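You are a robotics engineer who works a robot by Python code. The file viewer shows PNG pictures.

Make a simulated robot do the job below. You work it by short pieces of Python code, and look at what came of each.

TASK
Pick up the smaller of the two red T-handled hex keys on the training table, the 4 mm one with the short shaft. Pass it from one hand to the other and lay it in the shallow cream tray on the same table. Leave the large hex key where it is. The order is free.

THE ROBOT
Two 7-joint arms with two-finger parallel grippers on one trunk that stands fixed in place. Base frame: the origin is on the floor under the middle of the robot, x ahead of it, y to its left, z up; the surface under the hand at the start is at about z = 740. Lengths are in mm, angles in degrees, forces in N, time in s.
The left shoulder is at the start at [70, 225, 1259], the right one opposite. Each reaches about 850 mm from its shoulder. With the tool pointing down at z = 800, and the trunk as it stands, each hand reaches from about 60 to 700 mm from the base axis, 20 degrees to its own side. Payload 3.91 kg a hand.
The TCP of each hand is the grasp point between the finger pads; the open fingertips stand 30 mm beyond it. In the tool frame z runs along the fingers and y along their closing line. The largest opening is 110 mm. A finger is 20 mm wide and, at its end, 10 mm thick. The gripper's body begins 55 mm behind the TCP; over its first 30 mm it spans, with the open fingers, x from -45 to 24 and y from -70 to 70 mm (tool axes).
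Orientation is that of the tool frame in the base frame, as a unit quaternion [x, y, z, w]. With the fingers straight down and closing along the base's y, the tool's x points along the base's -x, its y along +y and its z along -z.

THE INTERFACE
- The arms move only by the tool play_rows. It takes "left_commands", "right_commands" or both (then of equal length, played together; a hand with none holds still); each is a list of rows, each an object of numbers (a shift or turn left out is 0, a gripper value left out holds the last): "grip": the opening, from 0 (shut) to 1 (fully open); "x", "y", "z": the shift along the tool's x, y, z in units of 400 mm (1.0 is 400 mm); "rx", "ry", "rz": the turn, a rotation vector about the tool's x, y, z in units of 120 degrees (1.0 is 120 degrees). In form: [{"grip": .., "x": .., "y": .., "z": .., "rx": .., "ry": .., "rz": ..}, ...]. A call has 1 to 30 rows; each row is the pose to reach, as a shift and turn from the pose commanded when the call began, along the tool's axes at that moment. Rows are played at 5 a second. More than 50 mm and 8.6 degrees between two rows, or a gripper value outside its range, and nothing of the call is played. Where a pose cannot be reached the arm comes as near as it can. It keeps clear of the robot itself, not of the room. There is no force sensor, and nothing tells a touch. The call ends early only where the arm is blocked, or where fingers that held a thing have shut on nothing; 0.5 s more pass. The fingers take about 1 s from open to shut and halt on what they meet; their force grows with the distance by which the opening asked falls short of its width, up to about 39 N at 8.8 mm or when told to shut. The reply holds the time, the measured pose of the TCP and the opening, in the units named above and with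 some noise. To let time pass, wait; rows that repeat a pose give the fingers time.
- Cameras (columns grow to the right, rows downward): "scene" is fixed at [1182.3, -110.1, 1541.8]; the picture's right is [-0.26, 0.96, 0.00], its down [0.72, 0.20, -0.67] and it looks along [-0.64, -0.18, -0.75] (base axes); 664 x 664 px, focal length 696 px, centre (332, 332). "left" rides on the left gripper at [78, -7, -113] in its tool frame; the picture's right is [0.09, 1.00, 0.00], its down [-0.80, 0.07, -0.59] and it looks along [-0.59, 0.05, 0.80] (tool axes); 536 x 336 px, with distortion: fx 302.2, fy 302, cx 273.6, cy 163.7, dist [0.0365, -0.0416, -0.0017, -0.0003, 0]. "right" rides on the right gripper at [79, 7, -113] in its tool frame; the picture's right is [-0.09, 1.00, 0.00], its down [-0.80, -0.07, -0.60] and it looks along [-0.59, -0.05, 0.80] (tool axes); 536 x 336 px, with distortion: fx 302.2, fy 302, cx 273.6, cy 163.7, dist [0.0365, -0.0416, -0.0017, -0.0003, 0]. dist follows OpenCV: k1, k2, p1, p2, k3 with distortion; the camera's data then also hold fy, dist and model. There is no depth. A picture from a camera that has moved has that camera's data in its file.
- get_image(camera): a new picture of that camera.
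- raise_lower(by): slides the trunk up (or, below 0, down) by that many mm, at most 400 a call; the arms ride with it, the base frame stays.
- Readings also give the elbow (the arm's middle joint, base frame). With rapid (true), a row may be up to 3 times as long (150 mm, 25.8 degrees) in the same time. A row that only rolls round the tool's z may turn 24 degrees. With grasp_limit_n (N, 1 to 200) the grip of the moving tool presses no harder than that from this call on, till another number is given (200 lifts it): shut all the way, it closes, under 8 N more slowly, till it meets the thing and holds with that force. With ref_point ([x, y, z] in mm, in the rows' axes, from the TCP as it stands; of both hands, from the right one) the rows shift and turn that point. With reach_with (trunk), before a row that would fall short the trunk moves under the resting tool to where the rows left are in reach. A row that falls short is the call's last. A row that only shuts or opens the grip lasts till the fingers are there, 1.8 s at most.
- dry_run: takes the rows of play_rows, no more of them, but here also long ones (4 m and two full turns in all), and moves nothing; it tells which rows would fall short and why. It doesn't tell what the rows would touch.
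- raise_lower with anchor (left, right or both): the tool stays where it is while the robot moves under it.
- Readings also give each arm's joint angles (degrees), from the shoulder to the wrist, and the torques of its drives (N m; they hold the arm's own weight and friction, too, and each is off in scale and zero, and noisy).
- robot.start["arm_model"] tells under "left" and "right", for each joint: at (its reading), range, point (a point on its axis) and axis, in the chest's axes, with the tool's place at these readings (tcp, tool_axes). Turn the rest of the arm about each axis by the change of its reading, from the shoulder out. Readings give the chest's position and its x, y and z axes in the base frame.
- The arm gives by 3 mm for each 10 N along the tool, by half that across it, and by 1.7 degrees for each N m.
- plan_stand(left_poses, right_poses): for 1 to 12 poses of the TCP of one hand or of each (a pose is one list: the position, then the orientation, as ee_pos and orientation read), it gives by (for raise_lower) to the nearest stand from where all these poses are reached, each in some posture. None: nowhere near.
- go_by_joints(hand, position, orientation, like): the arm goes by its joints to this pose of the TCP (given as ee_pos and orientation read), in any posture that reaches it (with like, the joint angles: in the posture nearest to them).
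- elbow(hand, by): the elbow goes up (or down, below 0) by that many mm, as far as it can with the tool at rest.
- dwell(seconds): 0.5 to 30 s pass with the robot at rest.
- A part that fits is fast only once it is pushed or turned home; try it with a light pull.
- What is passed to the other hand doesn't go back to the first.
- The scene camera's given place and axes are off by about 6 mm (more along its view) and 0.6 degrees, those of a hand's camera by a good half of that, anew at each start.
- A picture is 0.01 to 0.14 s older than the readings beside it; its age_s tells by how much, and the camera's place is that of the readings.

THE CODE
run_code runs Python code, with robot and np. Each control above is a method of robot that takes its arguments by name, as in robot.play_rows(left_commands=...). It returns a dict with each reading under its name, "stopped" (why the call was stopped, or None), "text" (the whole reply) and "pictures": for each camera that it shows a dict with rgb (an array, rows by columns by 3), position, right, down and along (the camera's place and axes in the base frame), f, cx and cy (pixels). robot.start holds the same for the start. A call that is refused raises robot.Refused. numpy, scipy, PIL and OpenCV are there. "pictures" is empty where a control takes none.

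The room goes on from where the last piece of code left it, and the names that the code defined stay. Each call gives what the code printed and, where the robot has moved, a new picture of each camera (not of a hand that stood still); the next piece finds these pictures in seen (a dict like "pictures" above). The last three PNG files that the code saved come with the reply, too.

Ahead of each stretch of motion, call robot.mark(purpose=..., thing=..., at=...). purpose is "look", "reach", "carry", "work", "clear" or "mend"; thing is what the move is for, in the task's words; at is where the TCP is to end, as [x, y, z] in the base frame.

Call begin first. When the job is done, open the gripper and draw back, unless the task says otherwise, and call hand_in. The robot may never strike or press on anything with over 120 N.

Request:
begin()

```text
The code runs in /workdir/runs/start0.
clock: 0.0
left_ee_pos: [614.2, 28.3, 1012.0]
left_orientation: [0.0, 1.0, 0.0, -0.001]
left_opening: 109.9
left_joint angles: [46.5, -17.3, -6.2, 65.6, -17.3, -114.9, 32.7]
left_joint torques: [20.63, -2.66, -0.41, 7.31, -0.11, -0.06, 0.07]
left_elbow: [291.8, 136.3, 1075.9]
right_ee_pos: [412.3, -441.6, 972.5]
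right_orientation: [0.0, 1.0, 0.001, -0.001]
right_opening: 109.9
right_joint angles: [-31.7, 111.0, 14.4, 105.4, -66.9, 12.1, 116.3]
right_joint torques: [9.8, 9.98, 7.68, -1.86, 0.0, 0.09, -0.05]
right_elbow: [145.8, -505.7, 1344.3]
trunk travel left (down, up): [-754.0, 186.0]
chest position: [4.1, -2.5, 1257.5]
chest axes: [[1.0, 0.0002, -0.0041], [-0.0002, 1.0, 0.0022], [0.0041, -0.0022, 1.0]]
at 0 s; pictures: scene, right, left
```

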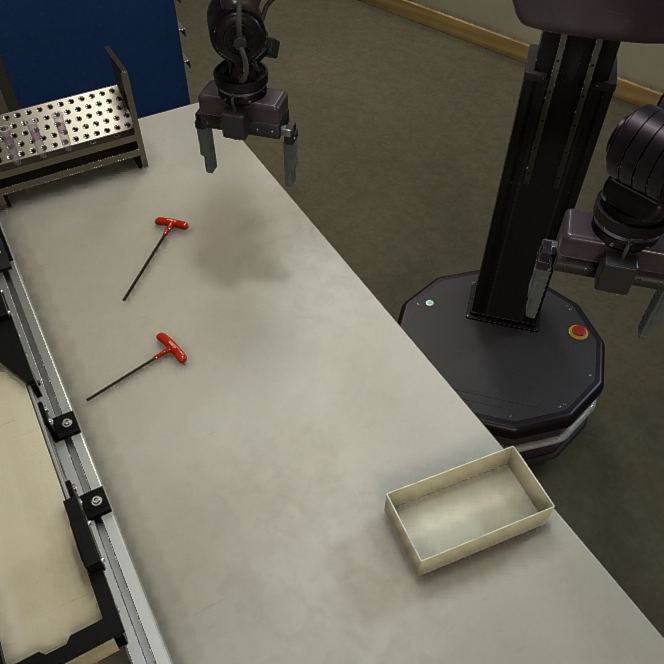

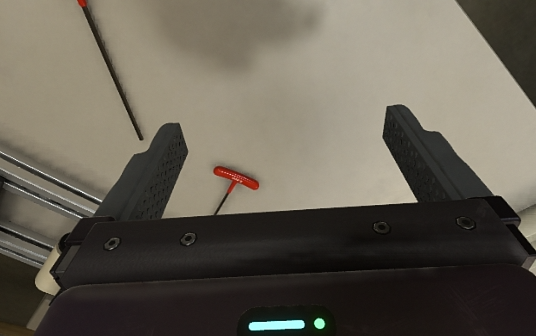

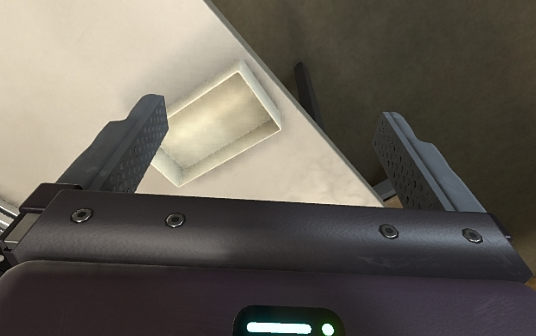

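```python
import numpy as np, cv2
from PIL import Image
S=robot.start
print(S.keys())
for k,p in S['pictures'].items():
    print(k,{a:b for a,b in p.items() if a!='rgb'})
print(S['arm_model'])
def zoom(rgb,box,s,name):
    im=Image.fromarray(np.asarray(rgb).astype(np.uint8)).crop(box)
    im=im.resize((im.width*s,im.height*s),Image.BICUBIC); im.save(name)
zoom(S['pictures']['scene']['rgb'],(70,190,230,420),5,'a.png')
zoom(S['pictures']['scene']['rgb'],(370,430,570,590),5,'b.png')
zoom(S['pictures']['right']['rgb'],(50,0,300,230),4,'c.png')
```

```text
dict_keys(['stopped', 'text', 'clock', 'left_ee_pos', 'left_orientation', 'left_opening', 'left_joint angles', 'left_joint torques', 'left_elbow', 'right_ee_pos', 'right_orientation', 'right_opening', 'right_joint angles', 'right_joint torques', 'right_elbow', 'trunk travel left (down, up)', 'chest position', 'chest axes', 'pictures', 'arm_model'])
scene {'position': array([1182.3, -110.1, 1541.8]), 'right': array([-0.2628,  0.9648,  0.    ]), 'down': array([ 0.7194,  0.196 , -0.6663]), 'along': array([-0.6429, -0.1751, -0.7457]), 'f': 695.9, 'cx': 332.0, 'cy': 332.0, 'age_s': 0.106}
right {'position': array([ 332.9, -435.1, 1085.8]), 'right': array([ 8.640e-02,  9.963e-01, -6.000e-04]), 'down': array([ 0.8029, -0.0693,  0.5922]), 'along': array([ 0.5899, -0.0516, -0.8058]), 'f': 302.2, 'cx': 273.6, 'cy': 163.7, 'fy': 302.0, 'dist': array([ 0.0365, -0.0416, -0.0017, -0.0003,  0.    ]), 'model': 'radial', 'age_s': 0.091}
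left {'position': array([ 533.4,   21.7, 1124.8]), 'right': array([-8.800e-02,  9.961e-01,  8.000e-04]), 'down': array([0.802 , 0.0704, 0.5933]), 'along': array([ 0.5909,  0.0528, -0.805 ]), 'f': 302.2, 'cx': 273.6, 'cy': 163.7, 'fy': 302.0, 'dist': array([ 0.0365, -0.0416, -0.0017, -0.0003,  0.    ]), 'model': 'radial', 'age_s': 0.093}
{'left': {'at': [46.48, -17.29, -6.19, 65.57, -17.29, -114.85, 32.66], 'range': [[-66.0, 170.0], [-23.0, 147.0], [-147.0, 147.0], [2.0, 144.0], [-84.0, 84.0], [-115.0, 115.0], [-172.0, 172.0]], 'point': [[64.8, 157.8, 0.1], [64.8, 227.8, 0.0], [127.4, 200.9, -58.9], [286.5, 136.2, -181.3], [546.4, 70.1, -82.9], [603.5, 33.5, -50.9], [603.9, 33.3, -105.9]], 'axis': [[0.0, -1.0, 0.0022], [0.6857, 0.0016, 0.7279], [-0.695, 0.2986, 0.654], [-0.289, -0.949, 0.1262], [-0.3606, 0.23, 0.9039], [-0.5395, -0.842, -0.001], [-0.0074, 0.0036, 1.0]], 'slides': [False, False, False, False, False, False, False], 'tcp': [604.9, 32.8, -240.9], 'tool_axes': [[-1.0, -0.0002, -0.0074], [-0.0002, 1.0, -0.0036], [0.0074, -0.0036, -1.0]]}, 'right': {'at': [-31.71, 111.03, 14.4, 105.44, -66.87, 12.05, 116.33], 'range': [[-66.0, 170.0], [-23.0, 147.0], [-147.0, 147.0], [2.0, 144.0], [-84.0, 84.0], [-115.0, 115.0], [-172.0, 172.0]], 'point': [[64.8, -152.2, 0.8], [64.8, -222.2, 1.0], [81.7, -306.2, 28.7], [139.9, -500.3, 87.2], [394.6, -422.7, -16.5], [402.1, -437.0, -89.7], [402.5, -437.2, -144.7]], 'axis': [[0.0, -1.0, 0.0022], [-0.8528, 0.0012, 0.5222], [0.1874, -0.9327, 0.3081], [0.2601, 0.3496, 0.9001], [0.4327, -0.8755, 0.215], [0.896, 0.4441, 0.0051], [0.0074, -0.0034, -1.0]], 'slides': [False, False, False, False, False, False, False], 'tcp': [403.5, -437.6, -279.7], 'tool_axes': [[-1.0, -0.0005, -0.0074], [-0.0005, 1.0, -0.0034], [0.0074, -0.0034, -1.0]]}}
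at 0 s; pictures: a.png, b.png, c.png
```

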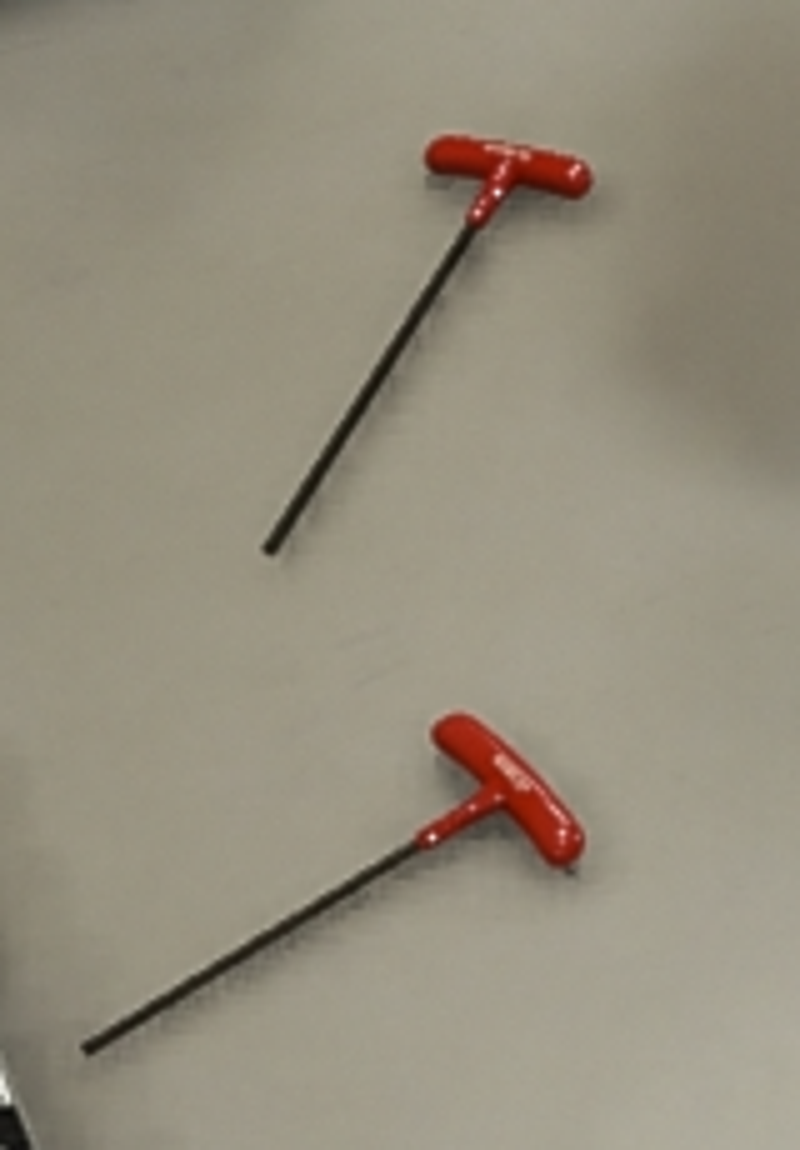

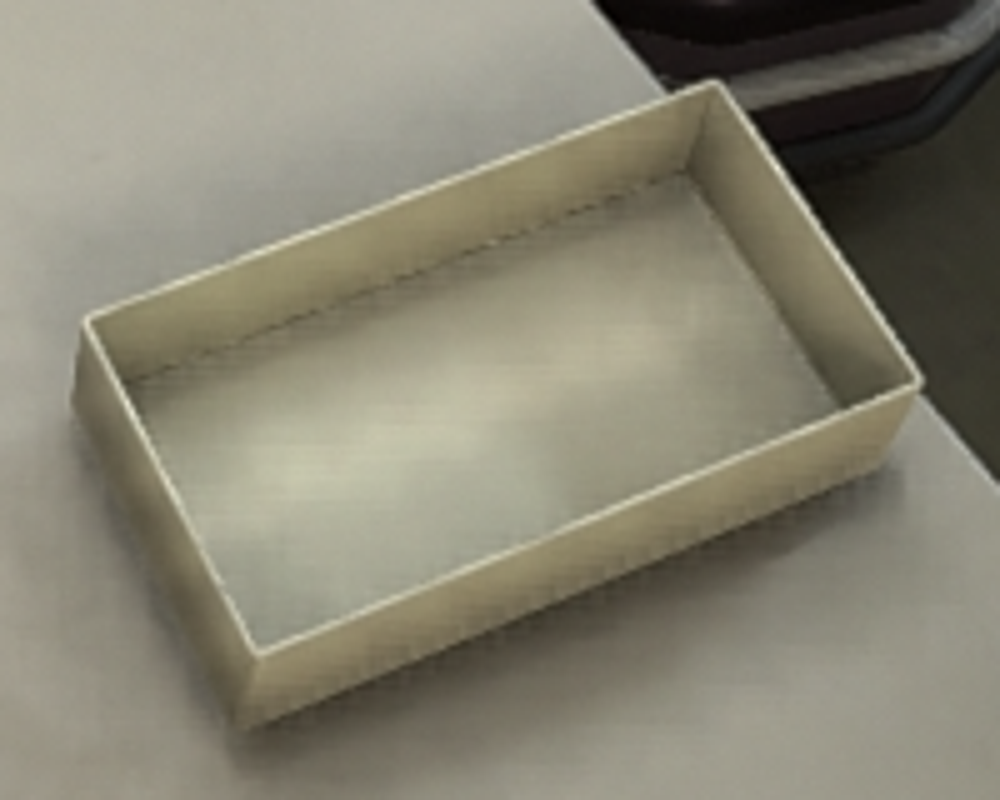

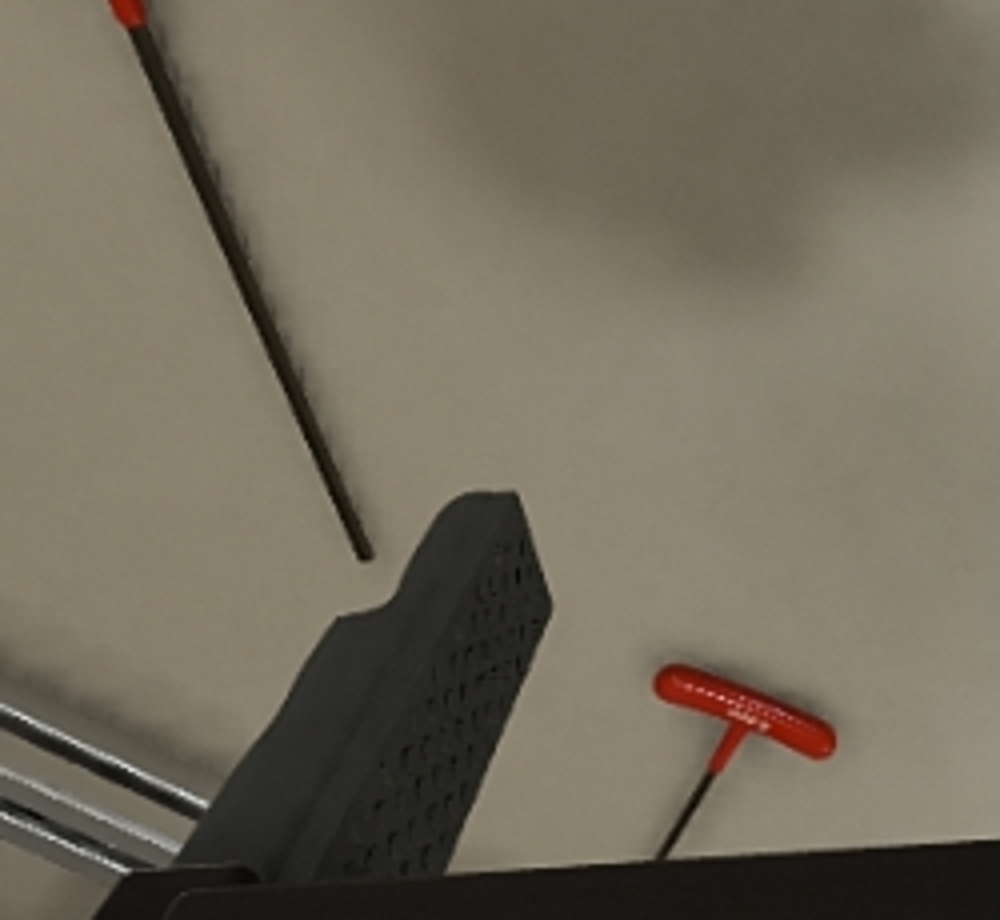

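```python
def ray(p,u,v):
    if 'dist' in p:
        K=np.array([[p['f'],0,p['cx']],[0,p['fy'],p['cy']],[0,0,1]])
        x,y=cv2.undistortPoints(np.array([[[u,v]]],float),K,np.array(p['dist']))[0,0]
    else:
        x=(u-p['cx'])/p['f'];y=(v-p['cy'])/p['f']
    d=x*p['right']+y*p['down']+p['along']
    return np.array(p['position'],float),d/np.linalg.norm(d)
def onz(p,u,v,z):
    o,d=ray(p,u,v); return o+d*(z-o[2])/d[2]
def proj(p,X):
    d=np.array(X,float)-p['position']
    c=np.array([d@p['right'],d@p['down'],d@p['along']])
    if 'dist' in p:
        K=np.array([[p['f'],0,p['cx']],[0,p['fy'],p['cy']],[0,0,1]])
        return cv2.projectPoints(c[None],np.zeros(3),np.zeros(3),K,np.array(p['dist']))[0][0,0]
    return np.array([p['cx']+p['f']*c[0]/c[2],p['cy']+p['f']*c[1]/c[2]])
def tri(rs):
    A=np.zeros((3,3));b=np.zeros(3)
    for o,d in rs:
        M=np.eye(3)-np.outer(d,d);A+=M;b+=M@o
    X=np.linalg.solve(A,b)
    return X,[np.linalg.norm(np.cross(X-o,d)) for o,d in rs]
np.set_printoptions(precision=1,suppress=True)
sc=S['pictures']['scene'];rc=S['pictures']['right'];lc=S['pictures']['left']
A=lambda x,y:(70+x/5-.5,190+y/5-.5)
B=lambda x,y:(370+x/5-.5,430+y/5-.5)
C=lambda x,y:(50+x/4-.5,y/4-.5)
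for n,pts in dict(far=[(425,153),(593,180),(510,163),(476,222),(268,552)],near=[(440,720),(575,858),(515,780),(420,842),(84,1051)]).items():
    P=[onz(sc,*A(*q),z) for q,z in zip(pts,[748,748,748,746,742])]
    print(n,P,np.linalg.norm(P[0]-P[1]),np.linalg.norm(P[2]-P[4]))
print('right cam')
for q,z in [((655,678),748),((835,745),748),((748,708),748),((715,770),746),((660,860),745),((366,560),742),((135,28),746)]:
    print(onz(rc,*C(*q),z))
print(tri([ray(sc,*A(268,552)),ray(rc,*C(366,560))]))
print(tri([ray(sc,*A(476,224)),ray(rc,*C(135,28))]))
print(tri([ray(sc,*A(420,842)),ray(rc,*C(715,770))]))
print(tri([ray(sc,*A(515,783)),ray(rc,*C(748,708))]))
print('tray')
for q in [(87,320),(715,82),(921,381),(260,657)]:
    print(onz(sc,*B(*q),780))
for q in [(72,410),(690,172),(880,465),(240,728)]:
    print(onz(sc,*B(*q),740))
zoom(lc['rgb'],(130,40,310,200),5,'a.png')
```

```text
far [array([ 322.6, -672.9,  748. ]), array([ 320.8, -609. ,  748. ]), array([ 319.8, -641.3,  748. ]), array([ 350.7, -640.8,  746. ]), array([ 514.2, -640.1,  742. ])] 63.86549438071133 194.53463612454618
near [array([ 570.9, -552.7,  748. ]), array([ 610.6, -491.2,  748. ]), array([ 587.2, -520.7,  748. ]), array([ 615.6, -539. ,  746. ]), array([ 708.5, -600.2,  742. ])] 73.20982418588021 145.1446443158109
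right cam
[ 582.2 -541.9  748. ]
[ 618.3 -482.6  748. ]
[ 598.3 -511.6  748. ]
[ 628.3 -529.1  746. ]
[ 674.6 -559.5  745. ]
[ 529.9 -628.9  742. ]
[ 370.3 -630.4  746. ]
(array([ 525.1, -627.6,  753.1]), [np.float64(4.3047283594130406), np.float64(4.304728359413087)])
(array([ 369.1, -625.9,  761.1]), [np.float64(3.675684270720865), np.float64(3.6756842707211095)])
(array([ 622.3, -530.2,  754.9]), [np.float64(3.5714920814428024), np.float64(3.5714920814427584)])
(array([ 594. , -513.1,  755.2]), [np.float64(3.111281296274099), np.float64(3.1112812962742504)])
tray
[ 762.  -155.4  780. ]
[653.5 -14.5 780. ]
[725.3  41.2 780. ]
[834.8 -99.5 780. ]
[ 765.5 -156.1  740. ]
[655.6 -13.2 740. ]
[727.4  40.7 740. ]
[ 835.  -100.3  740. ]
at 0 s; pictures: a.png
```

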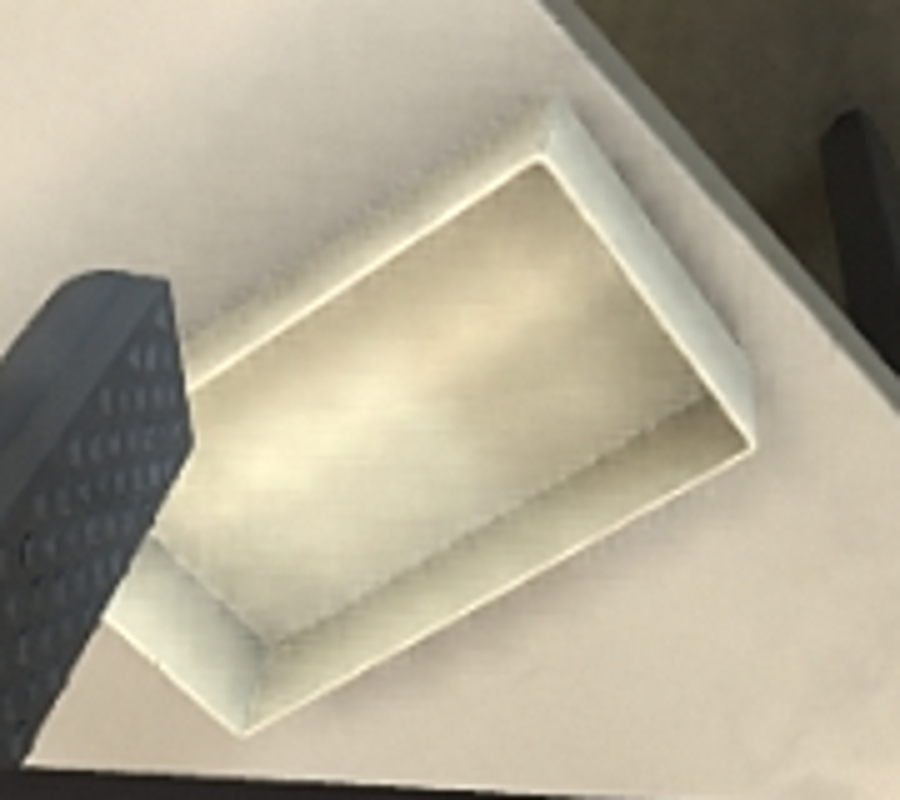

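```python
from scipy.spatial.transform import Rotation as Rot, Slerp
def avg(cam,n=6):
    ps=[robot.get_image(camera=cam)['pictures'][cam] for i in range(n)]
    p=dict(ps[-1]); p['rgb']=np.mean([q['rgb'].astype(float) for q in ps],0)
    for k in ('position','right','down','along'): p[k]=np.mean([q[k] for q in ps],0)
    return p
sc0=avg('scene');rc0=avg('right');lc0=avg('left')
D=lambda x,y:(130+x/5-.5,40+y/5-.5)
for a,b in [((715,82),(543,157)),((921,381),(753,447)),((260,657),(245,735))]:
    print(tri([ray(sc,*B(*a)),ray(lc,*D(*b))]), onz(lc,*D(*b),780))
print(onz(lc,*D(560,97),740),onz(lc,*D(268,645),742))
def frame(xdeg,tilt):
    # tool x heads (horizontally) to xdeg; fingers lean by tilt away from tool x
    a=np.radians(xdeg);t=np.radians(tilt)
    h=np.array([np.cos(a),np.sin(a),0]);k=np.array([0,0,1.])
    z=-k*np.cos(t)-h*np.sin(t); x=h*np.cos(t)-k*np.sin(t)
    return Rot.from_matrix(np.c_[x,np.cross(z,x),z])
def pose(G,R,d=25): return np.array(G,float)-R.apply([0,0,d]),R
pl=lambda P:[*map(float,P[0]),*map(float,P[1].as_quat())]
pick=pose([616,-526,747],frame(147,10))
for b in (25,30,35):
    place=pose([733,-43,750],frame(128,b))
    print(b,robot.plan_stand(left_poses=[pl(place)])['text'])
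print(robot.plan_stand(right_poses=[pl(pick)])['text'])
zoom(rc0['rgb'],(200,150,280,225),12,'a.png')
zoom(sc0['rgb'],(140,320,200,380),14,'b.png')
zoom(sc0['rgb'],(0,0,664,664),2,'c.png')
```

```text
(array([656.2, -11.4, 782.7]), [np.float64(3.594193180066469), np.float64(3.594193180066485)]) [657.8  -8.1 780. ]
(array([727.2,  44.1, 783. ]), [np.float64(3.4463103932291532), np.float64(3.4463103932291377)]) [729.5  47.8 780. ]
(array([837.5, -96. , 783.5]), [np.float64(3.6294169396253064), np.float64(3.629416939625341)]) [841.2 -93.6 780. ]
[656.7  -7.5 740. ] [836.5 -95.4 742. ]
25 by: None
30 by: -300.0
35 by: -300.0
by: -300.0
at 0 s; pictures: scene, a.png, b.png, c.png
```

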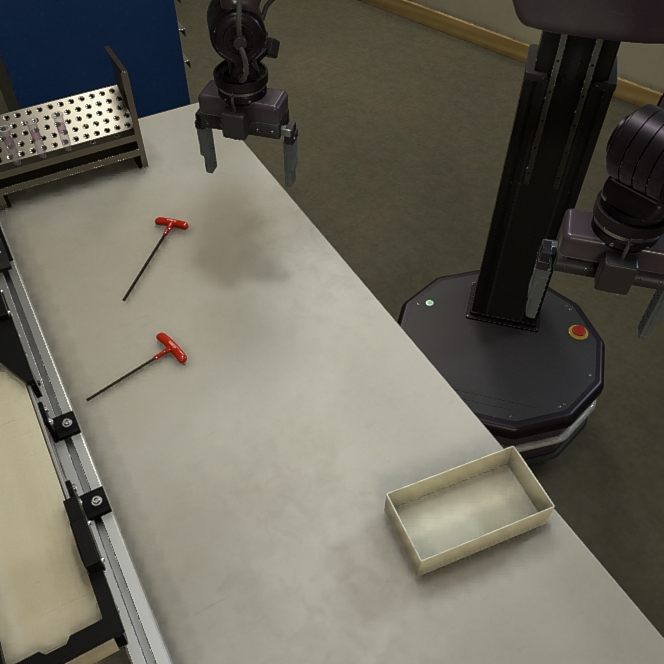

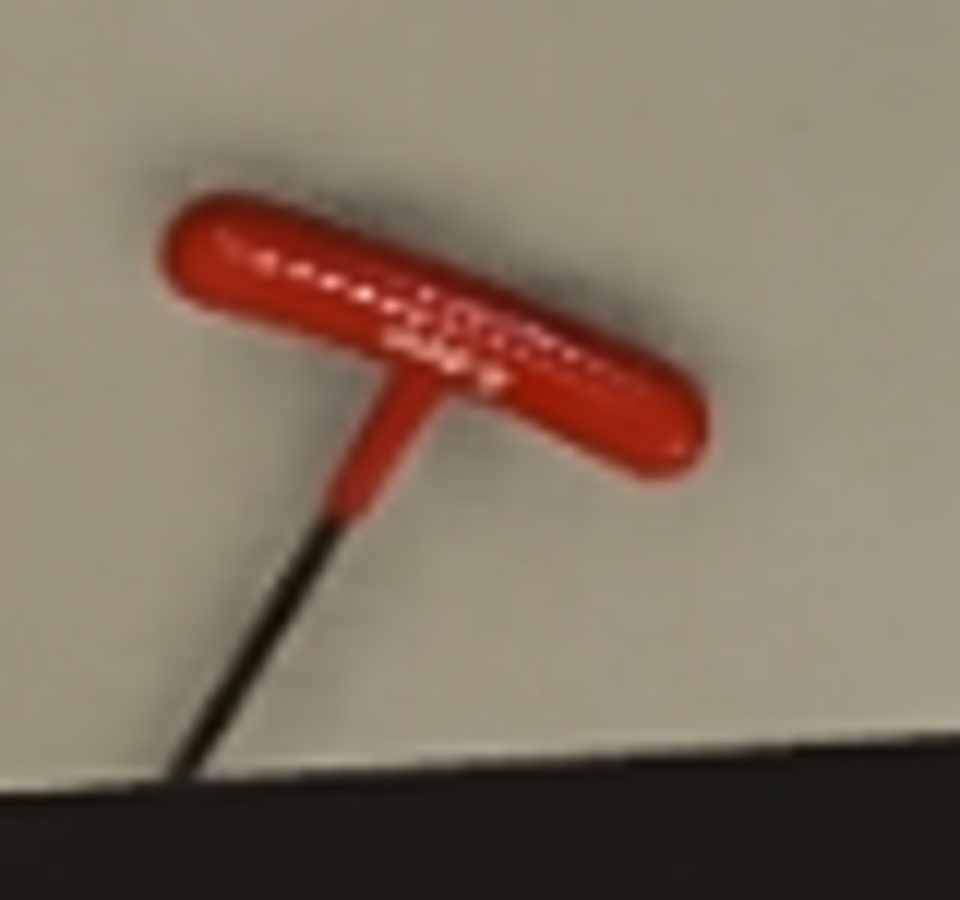

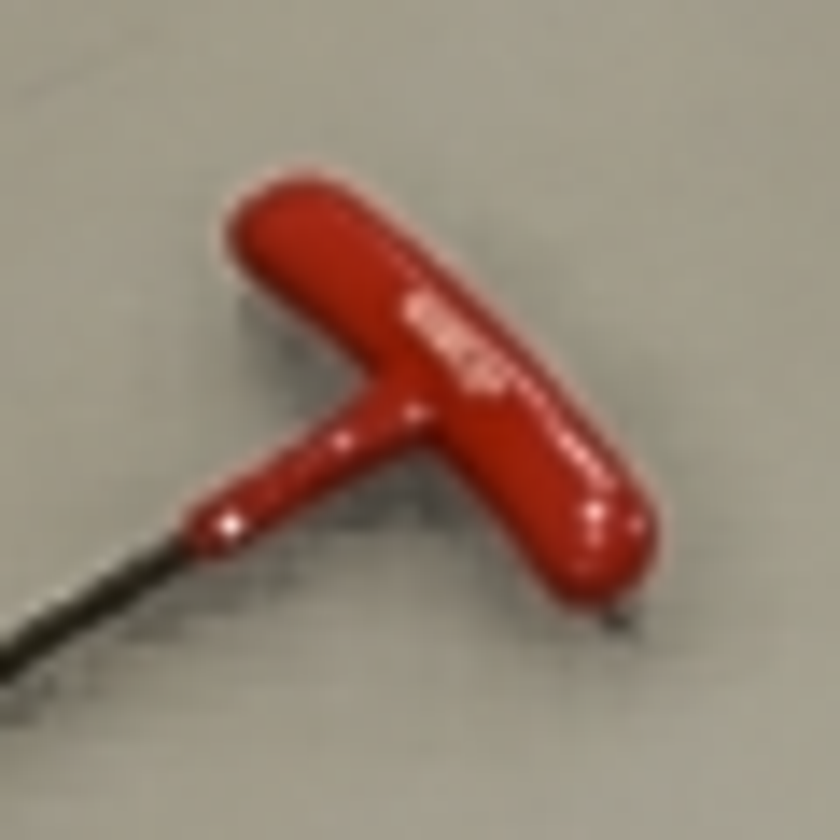

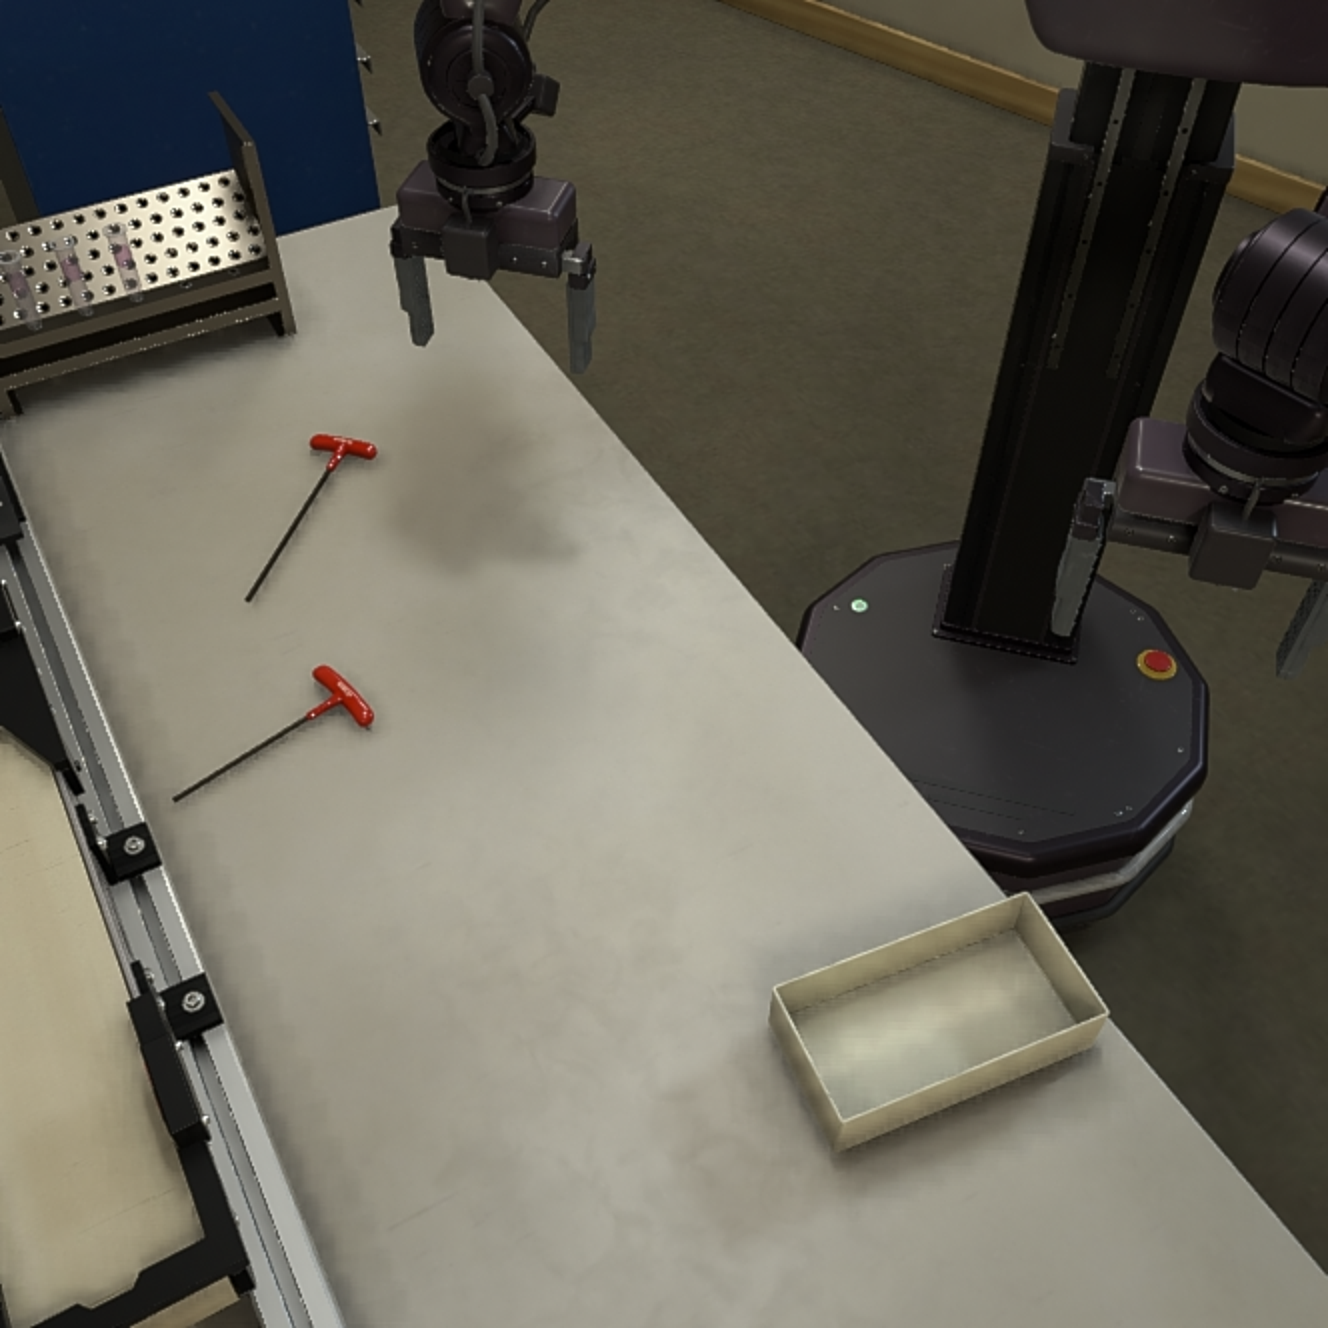

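```python
from scipy.optimize import least_squares
AM=S['arm_model']
CH=np.array(S['chest position']);CA=np.array(S['chest axes']).T
def fk(h,q,dz=0,pts=False):
    m=AM[h];R=np.eye(3);t=np.zeros(3);P=[]
    for i in range(7):
        p=np.array(m['point'][i]);a=np.array(m['axis'][i]);a=a/np.linalg.norm(a)
        P.append(R@p+t)
        Ri=Rot.from_rotvec(a*np.radians(q[i]-m['at'][i])).as_matrix()
        t=t+R@(p-Ri@p);R=R@Ri
    c=CH+[0,0,dz]
    X=CA@(R@np.array(m['tcp'])+t)+c; T=CA@R@np.array(m['tool_axes']).T
    if pts: return [CA@p+c for p in P]
    return X,Rot.from_matrix(T)
def ik(h,P,dz,q0,w=0.02):
    rg=np.array(AM[h]['range'])
    def f(q):
        X,R=fk(h,q,dz)
        return np.r_[X-P[0],np.degrees((R*P[1].inv()).as_rotvec())*4,w*(q-q0)]
    r=least_squares(f,np.clip(q0,rg[:,0]+1.1,rg[:,1]-1.1),bounds=(rg[:,0]+1,rg[:,1]-1))
    return r.x,np.linalg.norm(r.fun[:6])
qR=np.array(S['right_joint angles']);qL=np.array(S['left_joint angles'])
print(fk('left',qL)[0],fk('right',qR)[0])
for dz in (-150,-200,-250,-300):
    print('dz',dz)
    for a in (0,10,20):
        P=pose([616,-526,747],frame(147,a));q,e=ik('right',P,dz,qR);print(' pick',a,q,round(e,1),fk('right',q,dz,True)[3])
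    for b in (25,30,35,40):
        P=pose([735,-38,750],frame(128,b));q,e=ik('left',P,dz,qL);print(' place',b,q,round(e,1),fk('left',q,dz,True)[3])
```

```text
[ 608.    30.9 1014.6] [ 406.5 -439.5  975.2]
dz -150
 pick 0 [-65.  146.    0.6  61.2 -15.9  42.6 169.5] 46.0 [ 302.9 -392.3 1194.8]
 pick 10 [-65.  146.    1.5  64.1 -16.4  32.9 169.6] 23.6 [ 303.1 -392.1 1194.8]
 pick 20 [-65.  146.    1.9  68.1 -16.   21.2 170.7] 5.2 [ 303.2 -391.9 1194.9]
 place 25 [ 68.5 -16.6   5.7  11.5  -9.4 -60.7 -31.5] 0.2 [ 344.2  141.8 1020.4]
 place 30 [ 60.9 -13.9   1.1  23.2 -24.  -59.7 -18.5] 0.0 [333.3 153.8 983.7]
 place 35 [ 56.  -12.6   1.1  30.1 -29.6 -57.  -14.8] 0.0 [323.  160.5 960.7]
 place 40 [ 52.2 -11.7   1.9  34.9 -33.1 -53.5 -13.5] 0.0 [313.2 165.1 943.2]
dz -200
 pick 0 [-65.  146.    5.   54.6 -25.5  50.  162.1] 27.2 [ 303.7 -391.  1145.2]
 pick 10 [-65.  146.    7.3  57.1 -27.7  40.4 161.7] 2.2 [ 304.1 -390.4 1145.5]
 pick 20 [-65.  132.8  29.6  65.3 -44.7  15.5 146.6] 0.0 [ 267.5 -438.2 1131.1]
 place 25 [ 66.3 -15.4   1.8  23.2 -23.  -69.2 -16.9] 0.0 [342.  146.5 959.7]
 place 30 [ 60.7 -14.2   2.   31.6 -29.8 -67.4 -12.2] 0.0 [332.5 152.7 932.8]
 place 35 [ 56.3 -13.4   3.   37.6 -34.1 -64.6 -10.1] 0.0 [323.  156.7 912.4]
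 place 40 [ 52.6 -12.9   4.2  42.1 -37.1 -61.1  -9.2] 0.0 [313.6 159.7 895.9]
dz -250
 pick 0 [-65.  146.   12.4  47.4 -42.5  54.  148.5] 18.9 [ 304.8 -388.9 1096.1]
 pick 10 [-65.  141.2  26.   50.7 -53.6  36.8 140.7] 0.0 [ 293.5 -405.9 1092.5]
 pick 20 [-58.9 132.   30.9  66.3 -51.4  16.7 143.5] 0.0 [ 256.1 -441.  1100.6]
 place 25 [ 67.9 -15.9   3.8  28.4 -27.1 -76.  -12.7] 0.0 [344.  144.3 917.4]
 place 30 [ 62.7 -15.4   5.   36.  -32.9 -74.2  -9.3] 0.0 [335.6 147.6 892.7]
 place 35 [ 58.5 -15.    6.3  41.9 -36.9 -71.6  -7.5] 0.0 [326.8 149.7 873. ]
 place 40 [ 54.9 -14.8   7.6  46.4 -40.  -68.2  -6.5] 0.0 [318.  151.2 856.7]
dz -300
 pick 0 [-65.  146.   22.1  39.8 -62.5  52.5 131.7] 21.1 [ 306.  -386.3 1047.8]
 pick 10 [-60.  142.9  24.3  49.4 -58.7  40.4 137.4] 0.0 [ 289.6 -399.1 1064. ]
 pick 20 [-52.9 133.1  29.9  65.9 -56.4  19.7 141.5] 0.0 [ 248.7 -437.  1071.9]
 place 25 [ 71.3 -16.9   6.8  30.4 -28.5 -81.7 -11.2] 0.0 [347.7 140.3 884.3]
 place 30 [ 66.2 -16.8   8.4  38.1 -34.1 -80.3  -8. ] 0.0 [340.4 141.3 859.8]
 place 35 [ 62.  -16.9  10.   44.  -38.3 -77.9  -6.2] 0.0 [332.5 141.5 840.1]
 place 40 [ 58.4 -17.   11.5  48.7 -41.7 -74.8  -5.1] 0.0 [324.6 141.5 823.6]
at 0 s; pictures: none, as the robot has not moved
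```

```python
rng=np.random.default_rng(0)
def margin(h,q):
    rg=np.array(AM[h]['range']);return np.min(np.r_[q-rg[:,0],rg[:,1]-q])
def sols(h,P,dz,n=25):
    rg=np.array(AM[h]['range']);out=[]
    for i in range(n):
        q,e=ik(h,P,dz,rng.uniform(rg[:,0],rg[:,1]),w=0.002)
        if e<0.5: out.append(q)
    return sorted(out,key=lambda q:-margin(h,q))
for dz in (-200,-280):
    print('pick',dz)
    for q in sols('right',pose([616,-526,747],frame(147,10)),dz)[:12]: print(q,round(margin('right',q)),fk('right',q,dz,True)[3])
    for G,ud in [([520,-150,860],90),([520,-200,860],110),([480,-120,860],90),([540,-220,860],120)]:
        u=np.array([np.cos(np.radians(ud)),np.sin(np.radians(ud)),0])
        PR=pose(G,frame(ud+180,10));PL=pose(G+u*65,frame(ud,30))
        q,e=ik('right',PR,dz,np.array([-55,135,24,70,-58,30,60.]));print('HO',G,ud,q,round(e,1))
        q,e=ik('right',PR,dz,np.array([60,30,0,70,-30,-60,0.]));print('    alt',q,round(e,1))
        q,e=ik('left',PL,dz,qL);print('    left',q,round(e,1),fk('left',q,dz,True)[3])
```

```text
pick -200
[ 50.8  26.5  24.4  46.8 -54.9 -94.   52. ] 21 [ 285.9 -365.6  904.5]
[ 49.8  21.1   9.7  51.   45.  -95.5 -33.4] 19 [ 294.4 -335.7  892.7]
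[ 47.5  21.3  11.6  54.3  34.7 -96.3 -24.3] 19 [ 287.3 -337.1  884.2]
[ 57.2  19.5   9.6  40.6  65.5 -90.2 -53.9] 18 [ 316.4 -327.9  921.6]
[ 70.8  40.6 -28.1  24.7 -81.4 -51.4  90. ] 3 [ 295.7 -412.7  997.4]
[ 80.6  14.2  64.6  24.4  81.6 -29.2 -88.8] 2 [ 353.  -315.5 1019.5]
[ 76.   41.8 -47.   24.1 -81.8 -36.3  95.4] 2 [ 298.6 -413.8 1014.2]
[ 106.2   40.6 -145.5   47.3  -53.9   31.3  138.2] 2 [ 299.4 -411.3 1107.5]
[ 109.4   17.8  146.    54.6   33.5   39.9 -147.5] 1 [ 340.5 -327.1 1136. ]
[ 109.4   17.8  146.    54.6   33.5   39.9 -147.5] 1 [ 340.5 -327.1 1136. ]
HO [520, -150, 860] 90 [-55.8 146.   56.7  94.5 -65.5  32.   60.5] 0.0
    alt [  23.2  -11.1   -0.6  108.5   -0.  -114.   -85. ] 85.4
    left [  32.5  -22.   -24.2   91.4   44.7 -114.   -95.6] 31.9 [232.1 105.4 835.5]
HO [520, -200, 860] 110 [-50.3 146.   45.5  92.  -62.6  39.7  34.8] 0.0
    alt [  24.1   -8.2    4.7  107.2   -0.  -114.  -110.7] 101.0
    left [  34.3  -22.   -36.3   91.3   54.4 -112.5  -75.1] 0.1 [236.6 102.  840.8]
HO [480, -120, 860] 90 [-52.  146.   56.  104.7 -61.1  30.8  70.8] 0.0
    alt [  14.5  -12.    -6.7  118.4   -0.  -114.   -80.5] 90.5
    left [  20.9  -22.   -22.6  105.7   29.6 -114.   -85.5] 40.7 [184.5 105.8 807.2]
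HO [540, -220, 860] 120 [-58.1 146.   53.7  81.2 -74.6  38.   13.4] 0.0
    alt [  29.9   -5.8    6.8   99.3   -0.  -114.  -122.6] 101.1
    left [  42.2  -22.   -44.9   82.8   74.8 -111.2  -76.8] 0.1 [262.6  99.9 865. ]
pick -280
[ 104.    13.4  112.5   40.    73.6   24.7 -113.8] 10 [ 349.8 -312.  1040.1]
[ 111.6   40.7 -137.4   42.9  -69.6   29.3  126.9] 10 [ 294.  -410.2 1051. ]
[  51.    24.7   10.5   60.5   19.6 -106.3  -10.7] 9 [ 291.9 -353.3  822.3]
[ 117.3   15.6  139.5   55.7   42.2   44.7 -142.1] 8 [ 329.6 -317.7 1095. ]
[  58.8   23.4   31.4   49.8  -57.3 -107.8   50.7] 7 [ 309.7 -353.1  851.6]
[ 102.9   42.2 -112.8   33.7  -80.8   12.9  115.1] 3 [ 299.4 -412.5 1022.4]
[-57.4 145.7  11.2  55.6 -42.3  44.7 151. ] 1 [ 290.1 -390.6 1096. ]
[ 114.8   39.6 -146.    46.4  -63.9   34.2  132.2] 1 [ 292.2 -407.2 1062.7]
[ 114.8   39.6 -146.    46.4  -63.9   34.2  132.2] 1 [ 292.2 -407.2 1062.7]
[-65.  140.5  33.6  46.6 -63.6  34.4 132.5] 1 [ 292.1 -407.1 1063.4]
[-65.  140.5  33.6  46.6 -63.6  34.4 132.5] 1 [ 292.1 -407.1 1063.4]
[-65.  140.5  33.6  46.6 -63.6  34.4 132.5] 1 [ 292.1 -407.1 1063.4]
HO [520, -150, 860] 90 [-55.5 146.   69.9  87.8 -83.   34.3  52.9] 0.2
    alt [  29.3  -12.    -1.   110.7   -0.  -114.   -83.3] 124.6
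    left [  37.6  -22.   -26.    95.6   42.1 -114.   -87.7] 65.5 [251.  104.8 771.1]
HO [520, -200, 860] 110 [-48.8 146.   56.6  84.8 -81.   42.7  25.2] 0.0
    alt [  30.1   -8.5    4.2  109.5   -0.  -114.  -109.1] 140.4
    left [  39.6  -22.   -36.6   96.4   46.4 -114.   -63.5] 28.6 [255.7 101.9 777. ]
HO [480, -120, 860] 90 [-47.9 146.   64.3  99.8 -73.6  38.   65.9] 0.0
    alt [  20.   -13.3   -7.3  121.3   -0.  -114.   -78.6] 131.3
    left [  26.8  -22.   -25.4  109.2   30.1 -114.   -79.4] 76.1 [209.  105.  740.4]
HO [540, -220, 860] 120 [-50.9 146.   56.3  79.3 -83.   42.3   9.3] 10.3
    alt [  36.3   -6.     6.3  100.8   -0.  -114.  -121.2] 139.6
    left [  46.   -22.   -41.8   90.1   55.3 -114.   -57.5] 16.4 [275.7 100.6 798.7]
at 0 s; pictures: none, as the robot has not moved
```

```python
CMD={h:(np.array(S[h+'_ee_pos'],float),Rot.from_quat(S[h+'_orientation'])) for h in('left','right')}
def row(P0,P,g=None):
    t=P0[1].inv().apply(P[0]-P0[0])/400; r=np.degrees((P0[1].inv()*P[1]).as_rotvec())/120
    d=dict(x=t[0],y=t[1],z=t[2],rx=r[0],ry=r[1],rz=r[2]);d={k:float(v) for k,v in d.items()}
    if g is not None:d['grip']=float(g)
    return d
def HO(G,ud,roll,al=12,be=30,sep=65):
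    G=np.array(G,float);u=np.array([np.cos(np.radians(ud)),np.sin(np.radians(ud)),0])
    Q=Rot.from_rotvec(-u*np.radians(roll))
    return pose(G,Q*frame(ud+180,al)),pose(G+u*sep,Q*frame(ud,be))
def best(h,P,dz,q0):
    rg=np.array(AM[h]['range'])
    def f(q):
        X,R=fk(h,q,dz);m=np.minimum(q-rg[:,0],rg[:,1]-q)
        return np.r_[X-P[0],np.degrees((R*P[1].inv()).as_rotvec())*4,0.002*(q-q0),0.03*np.maximum(0,25-m)]
    r=least_squares(f,q0,bounds=(rg[:,0],rg[:,1]),max_nfev=80);return r.x,np.linalg.norm(r.fun[:6])
dz=-260
for G in ([560,-150,880],[600,-130,900]):
  for ud in (90,105):
    for roll in (30,50,70):
        PR,PL=HO(G,ud,roll)
        a,ea=best('right',PR,dz,np.array([-55,135,24,70,-58,30,90.]));b,eb=best('left',PL,dz,np.array([46,-10,-6,65,-17,-90,-20.]))
        print(G,ud,roll,a.round(),round(ea,1),b.round(),round(eb,1),fk('left',b,dz,True)[3].round())
up=lambda P,d:(P[0]+[0,0,d],P[1])
pick=pose([616,-526,747],frame(147,12))
PR,PL=HO([580,-150,890],95,50)
print(robot.dry_run(right_commands=[row(CMD['right'],P) for P in (up(pick,200),up(pick,460),up(pick,260),up(pick,340),up(PR,260))])['text'])
```

```text
[560, -150, 880] 90 30 [-46. 134.  59. 111. -57.   8.  64.] 0.0 [  41.  -19.  -31.   97.   59. -108. -113.] 0.0 [267. 120. 797.]
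[560, -150, 880] 90 50 [-43. 126.  53. 126. -45. -19.  62.] 0.0 [ 27. -21. -12. 108. -61. -83. -26.] 0.0 [214. 115. 758.]
[560, -150, 880] 90 70 [-42. 124.  35. 134. -15. -45.  41.] 0.0 [ 32.  15. -44. 117. -12. -59. -39.] 0.0 [235. 289. 755.]
[560, -150, 880] 105 30 [-45. 131.  56. 109. -51.  16.  47.] 0.0 [  39.  -12.  -40.  104.   43. -104.  -77.] 0.0 [264. 151. 782.]
[560, -150, 880] 105 50 [-41. 119.  47. 123. -34.  -6.  40.] 0.0 [ 34.  -0. -42. 114.  -6. -87. -35.] 0.0 [247. 211. 756.]
[560, -150, 880] 105 70 [-39. 112.  29. 131.  -3. -23.  19.] 0.0 [ 65.  23. -77. 117.  -7. -78.   1.] 0.0 [328. 326. 883.]
[600, -130, 900] 90 30 [-48. 141.  61. 100. -57.  11.  62.] 0.0 [  48.  -21.  -22.   89.   59. -108. -119.] 0.0 [287. 111. 825.]
[600, -130, 900] 90 50 [-46. 134.  56. 116. -45. -15.  62.] 0.0 [ 37. -23.  -2. 100. -71. -83. -22.] 0.0 [249. 107. 788.]
[600, -130, 900] 90 70 [-47. 130.  45. 126. -22. -41.  48.] 0.0 [ 31.   8. -31. 112. -24. -58. -40.] 0.0 [238. 257. 751.]
[600, -130, 900] 105 30 [-48. 139.  58.  98. -51.  19.  46.] 0.0 [  44.  -15.  -33.   97.   48. -104.  -87.] 0.0 [282. 139. 804.]
[600, -130, 900] 105 50 [-44. 128.  50. 114. -33.  -3.  43.] 0.0 [ 34.  -6. -34. 110.  -3. -86. -47.] 0.0 [249. 185. 761.]
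[600, -130, 900] 105 70 [-42. 123.  34. 123.  -3. -22.  28.] 0.0 [ 55.  22. -64. 114.  -3. -73. -17.] 0.0 [308. 322. 844.]
right hand would fall short: row 2 (row 2: joint 2, 5 at its end (1 is at the shoulder); short by 43.0 mm and 0.0 degrees; another posture of the arm reaches the last pose; with reach_with the robot looks for a place from which the rows are in reach)
at 0 s; pictures: scene
```

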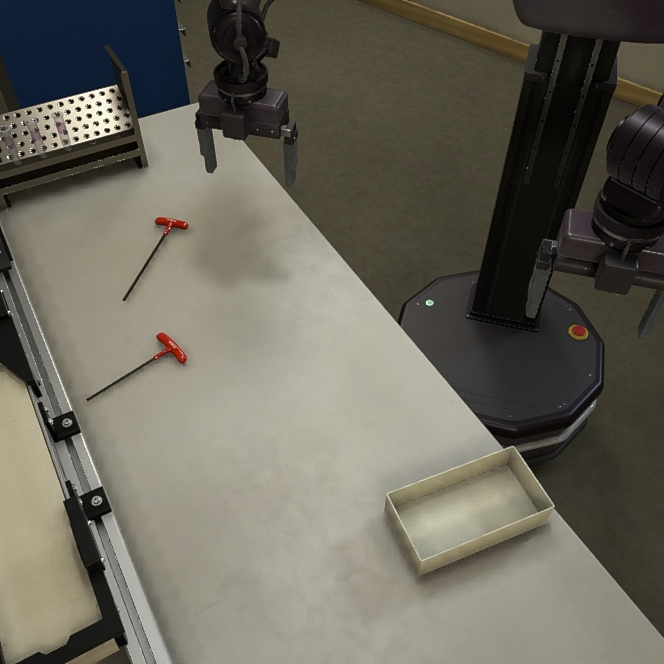

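```python
print('table edge',onz(sc,243,140,740),onz(sc,664,635,740),'rail',onz(sc,85,430,740),onz(sc,5,215,740))
back=lambda P,d:(P[0]-P[1].apply([0,0,d]),P[1])
place=pose([735,-38,750],frame(128,30))
for T in (220,):
  for G,ud,roll in [([580,-150,890],100,45),([580,-170,880],110,35),([560,-170,880],110,45)]:
    PR,PL=HO(G,ud,roll)
    RL=back(PL,100)
    Rr=[up(pick,T+55),up(pick,T+55),up(pick,T),up(pick,T+80),up(PR,T),up(PR,T),up(back(PR,90),T),up(back(PR,90),T),up(back(PR,90),T)]
    Ll=[RL,up(RL,T),up(RL,T),up(RL,T),up(RL,T),up(PL,T),up(PL,T),up(place,T+70),up(place,T)]
    gR=[.35,.35,.35,.07,.07,.07,.3,.3,.3];gL=[.35]*6+[.04]*3
    print(G,ud,roll,RL[0],robot.dry_run(right_commands=[row(CMD['right'],P,g) for P,g in zip(Rr,gR)],left_commands=[row(CMD['left'],P,g) for P,g in zip(Ll,gL)])['text'])
```

```text
table edge [  29.6 -613.2  740. ] [830.1 176.7 740. ] rail [ 754.1 -578.   740. ] [ 372. -947.  740.]
[580, -150, 890] 100 45 [482.5 -37.7 966.5] every row is in reach
[580, -170, 880] 110 35 [478.  -71.4 968.7] left hand would fall short: row 8, 9 (row 8: the arm would meet the robot's body; short by 196.0 mm and 38.0 degrees; another posture of the arm reaches the last pose; with reach_with the robot looks for a place from which the rows are in reach)
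[560, -170, 880] 110 45 [444.5 -76.4 956.5] left hand would fall short: row 2, 3, 4, 5 (row 2: the arm would meet the robot's body; short by 78.0 mm and 0.0 degrees; another posture of the arm reaches the last pose; with reach_with the robot looks for a place from which the rows are in reach)
at 0 s; pictures: scene
```

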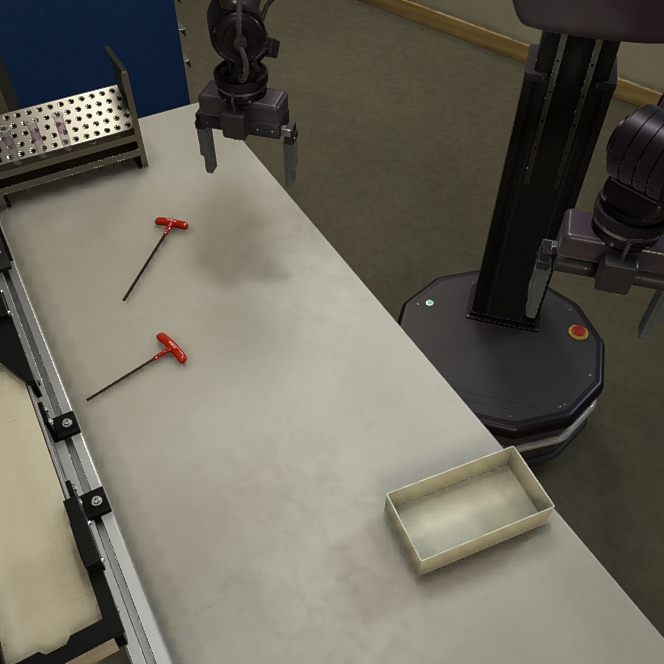

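```python
T=220
for G,ud,roll in [([620,-150,890],100,45),([640,-140,890],100,50),([640,-150,880],95,50),([660,-150,890],100,55),([620,-150,880],95,55)]:
    PR,PL=HO(G,ud,roll)
    RL=back(PL,90)
    Rr=[up(pick,T+55),up(pick,T+55),up(pick,T),up(pick,T+80),up(PR,T),up(PR,T),up(back(PR,90),T),up(back(PR,90),T),up(back(PR,90),T)]
    Ll=[RL,up(RL,T),up(RL,T),up(RL,T),up(RL,T),up(PL,T),up(PL,T),up(place,T+70),up(place,T)]
    print(G,ud,roll,RL[0],robot.dry_run(right_commands=[row(CMD['right'],P,g) for P,g in zip(Rr,gR)],left_commands=[row(CMD['left'],P,g) for P,g in zip(Ll,gL)])['text'])
    a,ea=best('right',PR,-T,np.array([-55,135,24,70,-58,30,90.]));b,eb=best('left',PL,-T,np.array([36,-10,-16,95,-17,-80,-40.]));print(a,b)
```

```text
[620, -150, 890] 100 45 [529.4 -41.6 960.4] every row is in reach
[-47.9 132.7  45.9 109.2 -31.3  -3.1  46.8] [ 41.6  -4.4 -25.7  95.6 -59.  -74.    1.4]
[640, -140, 890] 100 50 [543.6 -32.6 954. ] every row is in reach
[-50.  134.7  44.7 107.8 -25.2  -7.8  45.4] [ 41.    1.2 -30.4  96.9 -43.5 -69.2 -10.6]
[640, -150, 880] 95 50 [553.3 -34.6 944. ] every row is in reach
[-50.6 135.1  44.4 108.8 -27.  -12.5  49.6] [ 41.7   1.4 -29.5  93.7 -46.7 -63.5 -11.8]
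[660, -150, 890] 100 55 [558.4 -43.5 947.1] every row is in reach
[-50.9 134.5  41.3 106.  -17.5 -10.5  41.6] [ 39.9   1.6 -35.4  95.1 -22.5 -65.7 -28.7]
[620, -150, 880] 95 55 [528.1 -35.1 937.1] every row is in reach
[-48.6 131.7  41.  115.8 -22.2 -20.4  47. ] [ 33.4   1.7 -31.7 101.9 -29.7 -65.3 -29.2]
at 0 s; pictures: scene
```

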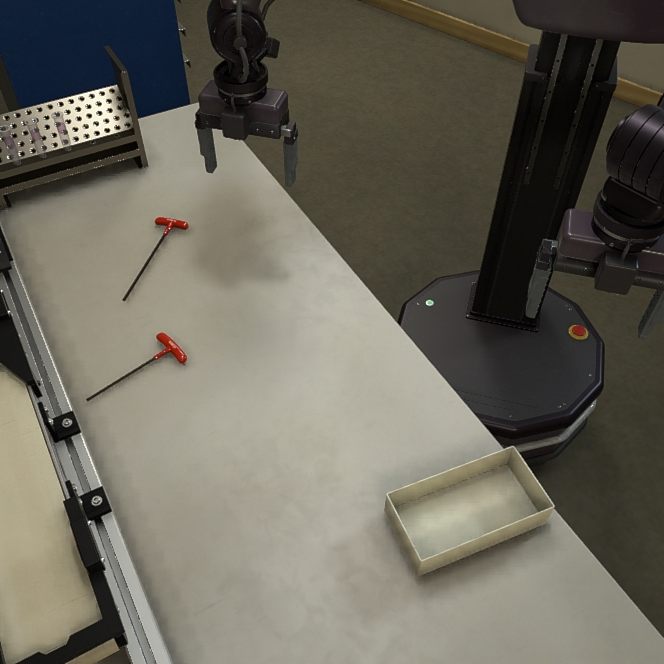

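```python
def lerp(P,Q,s):
    return P[0]+(Q[0]-P[0])*s, P[1]*Rot.from_rotvec((P[1].inv()*Q[1]).as_rotvec()*s)
def bez(W,s):
    W=list(W)
    while len(W)>1: W=[lerp(a,b,s) for a,b in zip(W[:-1],W[1:])]
    return W[0]
ease=lambda t:0.35*t+0.65*(3*t*t-2*t**3)
GR={'left':1.0,'right':1.0}
def path(h,W,n,g=None):
    Ps=[bez([CMD[h]]+list(W),ease((i+1)/n)) for i in range(n)]
    gs=[None if g is None else GR[h]+(g-GR[h])*min(1,(i+1)/max(1,n-2)) for i in range(n)]
    return Ps,gs
def steps(h,Ps):
    Q=[CMD[h]]+Ps
    return max(np.linalg.norm(a[0]-b[0]) for a,b in zip(Q[:-1],Q[1:])),max(np.degrees((a[1].inv()*b[1]).magnitude()) for a,b in zip(Q[:-1],Q[1:]))
def play(dry=False,kw={},**hs):
    args={h+'_commands':[row(CMD[h],P,g) for P,g in zip(*v)] for h,v in hs.items()}
    if dry:
        print({h:np.round(steps(h,v[0]),1) for h,v in hs.items()}); t=robot.dry_run(**args)['text'];print(t);return t
    r=robot.play_rows(**args,**kw)
    for h,v in hs.items():
        CMD[h]=v[0][-1]
        gg=[g for g in v[1] if g is not None]
        if gg:GR[h]=gg[-1]
    rep(r);return r
def meas(r,h): return np.array(r[h+'_ee_pos'],float),Rot.from_quat(r[h+'_orientation'])
def rep(r):
    print('stopped',r['stopped'],'clock',r['clock'],'chest',r.get('chest position'))
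    for h in('left','right'):
        M=meas(r,h);print(h,M[0],'err',M[0]-CMD[h][0],np.degrees((M[1]*CMD[h][1].inv()).as_rotvec()),'open',r[h+'_opening'],r[h+'_joint angles'],r[h+'_elbow'])
PR,PL=HO([630,-150,885],100,48);RL=back(PL,90)
pick=pose([618,-524,747],frame(147,12))
pr=path('right',[up(pick,T+55)],9,.35);pl_=path('left',[RL],14,.35)
pr=path('right',[up(pick,T+55)],15,.35);pl_=path('left',[RL],15,.35)
t=play(dry=True,right=pr,left=pl_)
if 'every row' in t and steps('left',pl_[0])[1]<8.5:
    robot.mark(purpose='reach',thing='small red 4 mm hex key',at=[float(v) for v in pr[0][-1][0]])
    r=play(right=pr,left=pl_)
    sc1=avg('scene');rc1=avg('right');lc1=avg('left');r1=r
```

```text
{'right': array([20.2,  3.1]), 'left': array([10.7,  9.3])}
every row is in reach
at 0 s; pictures: scene
```

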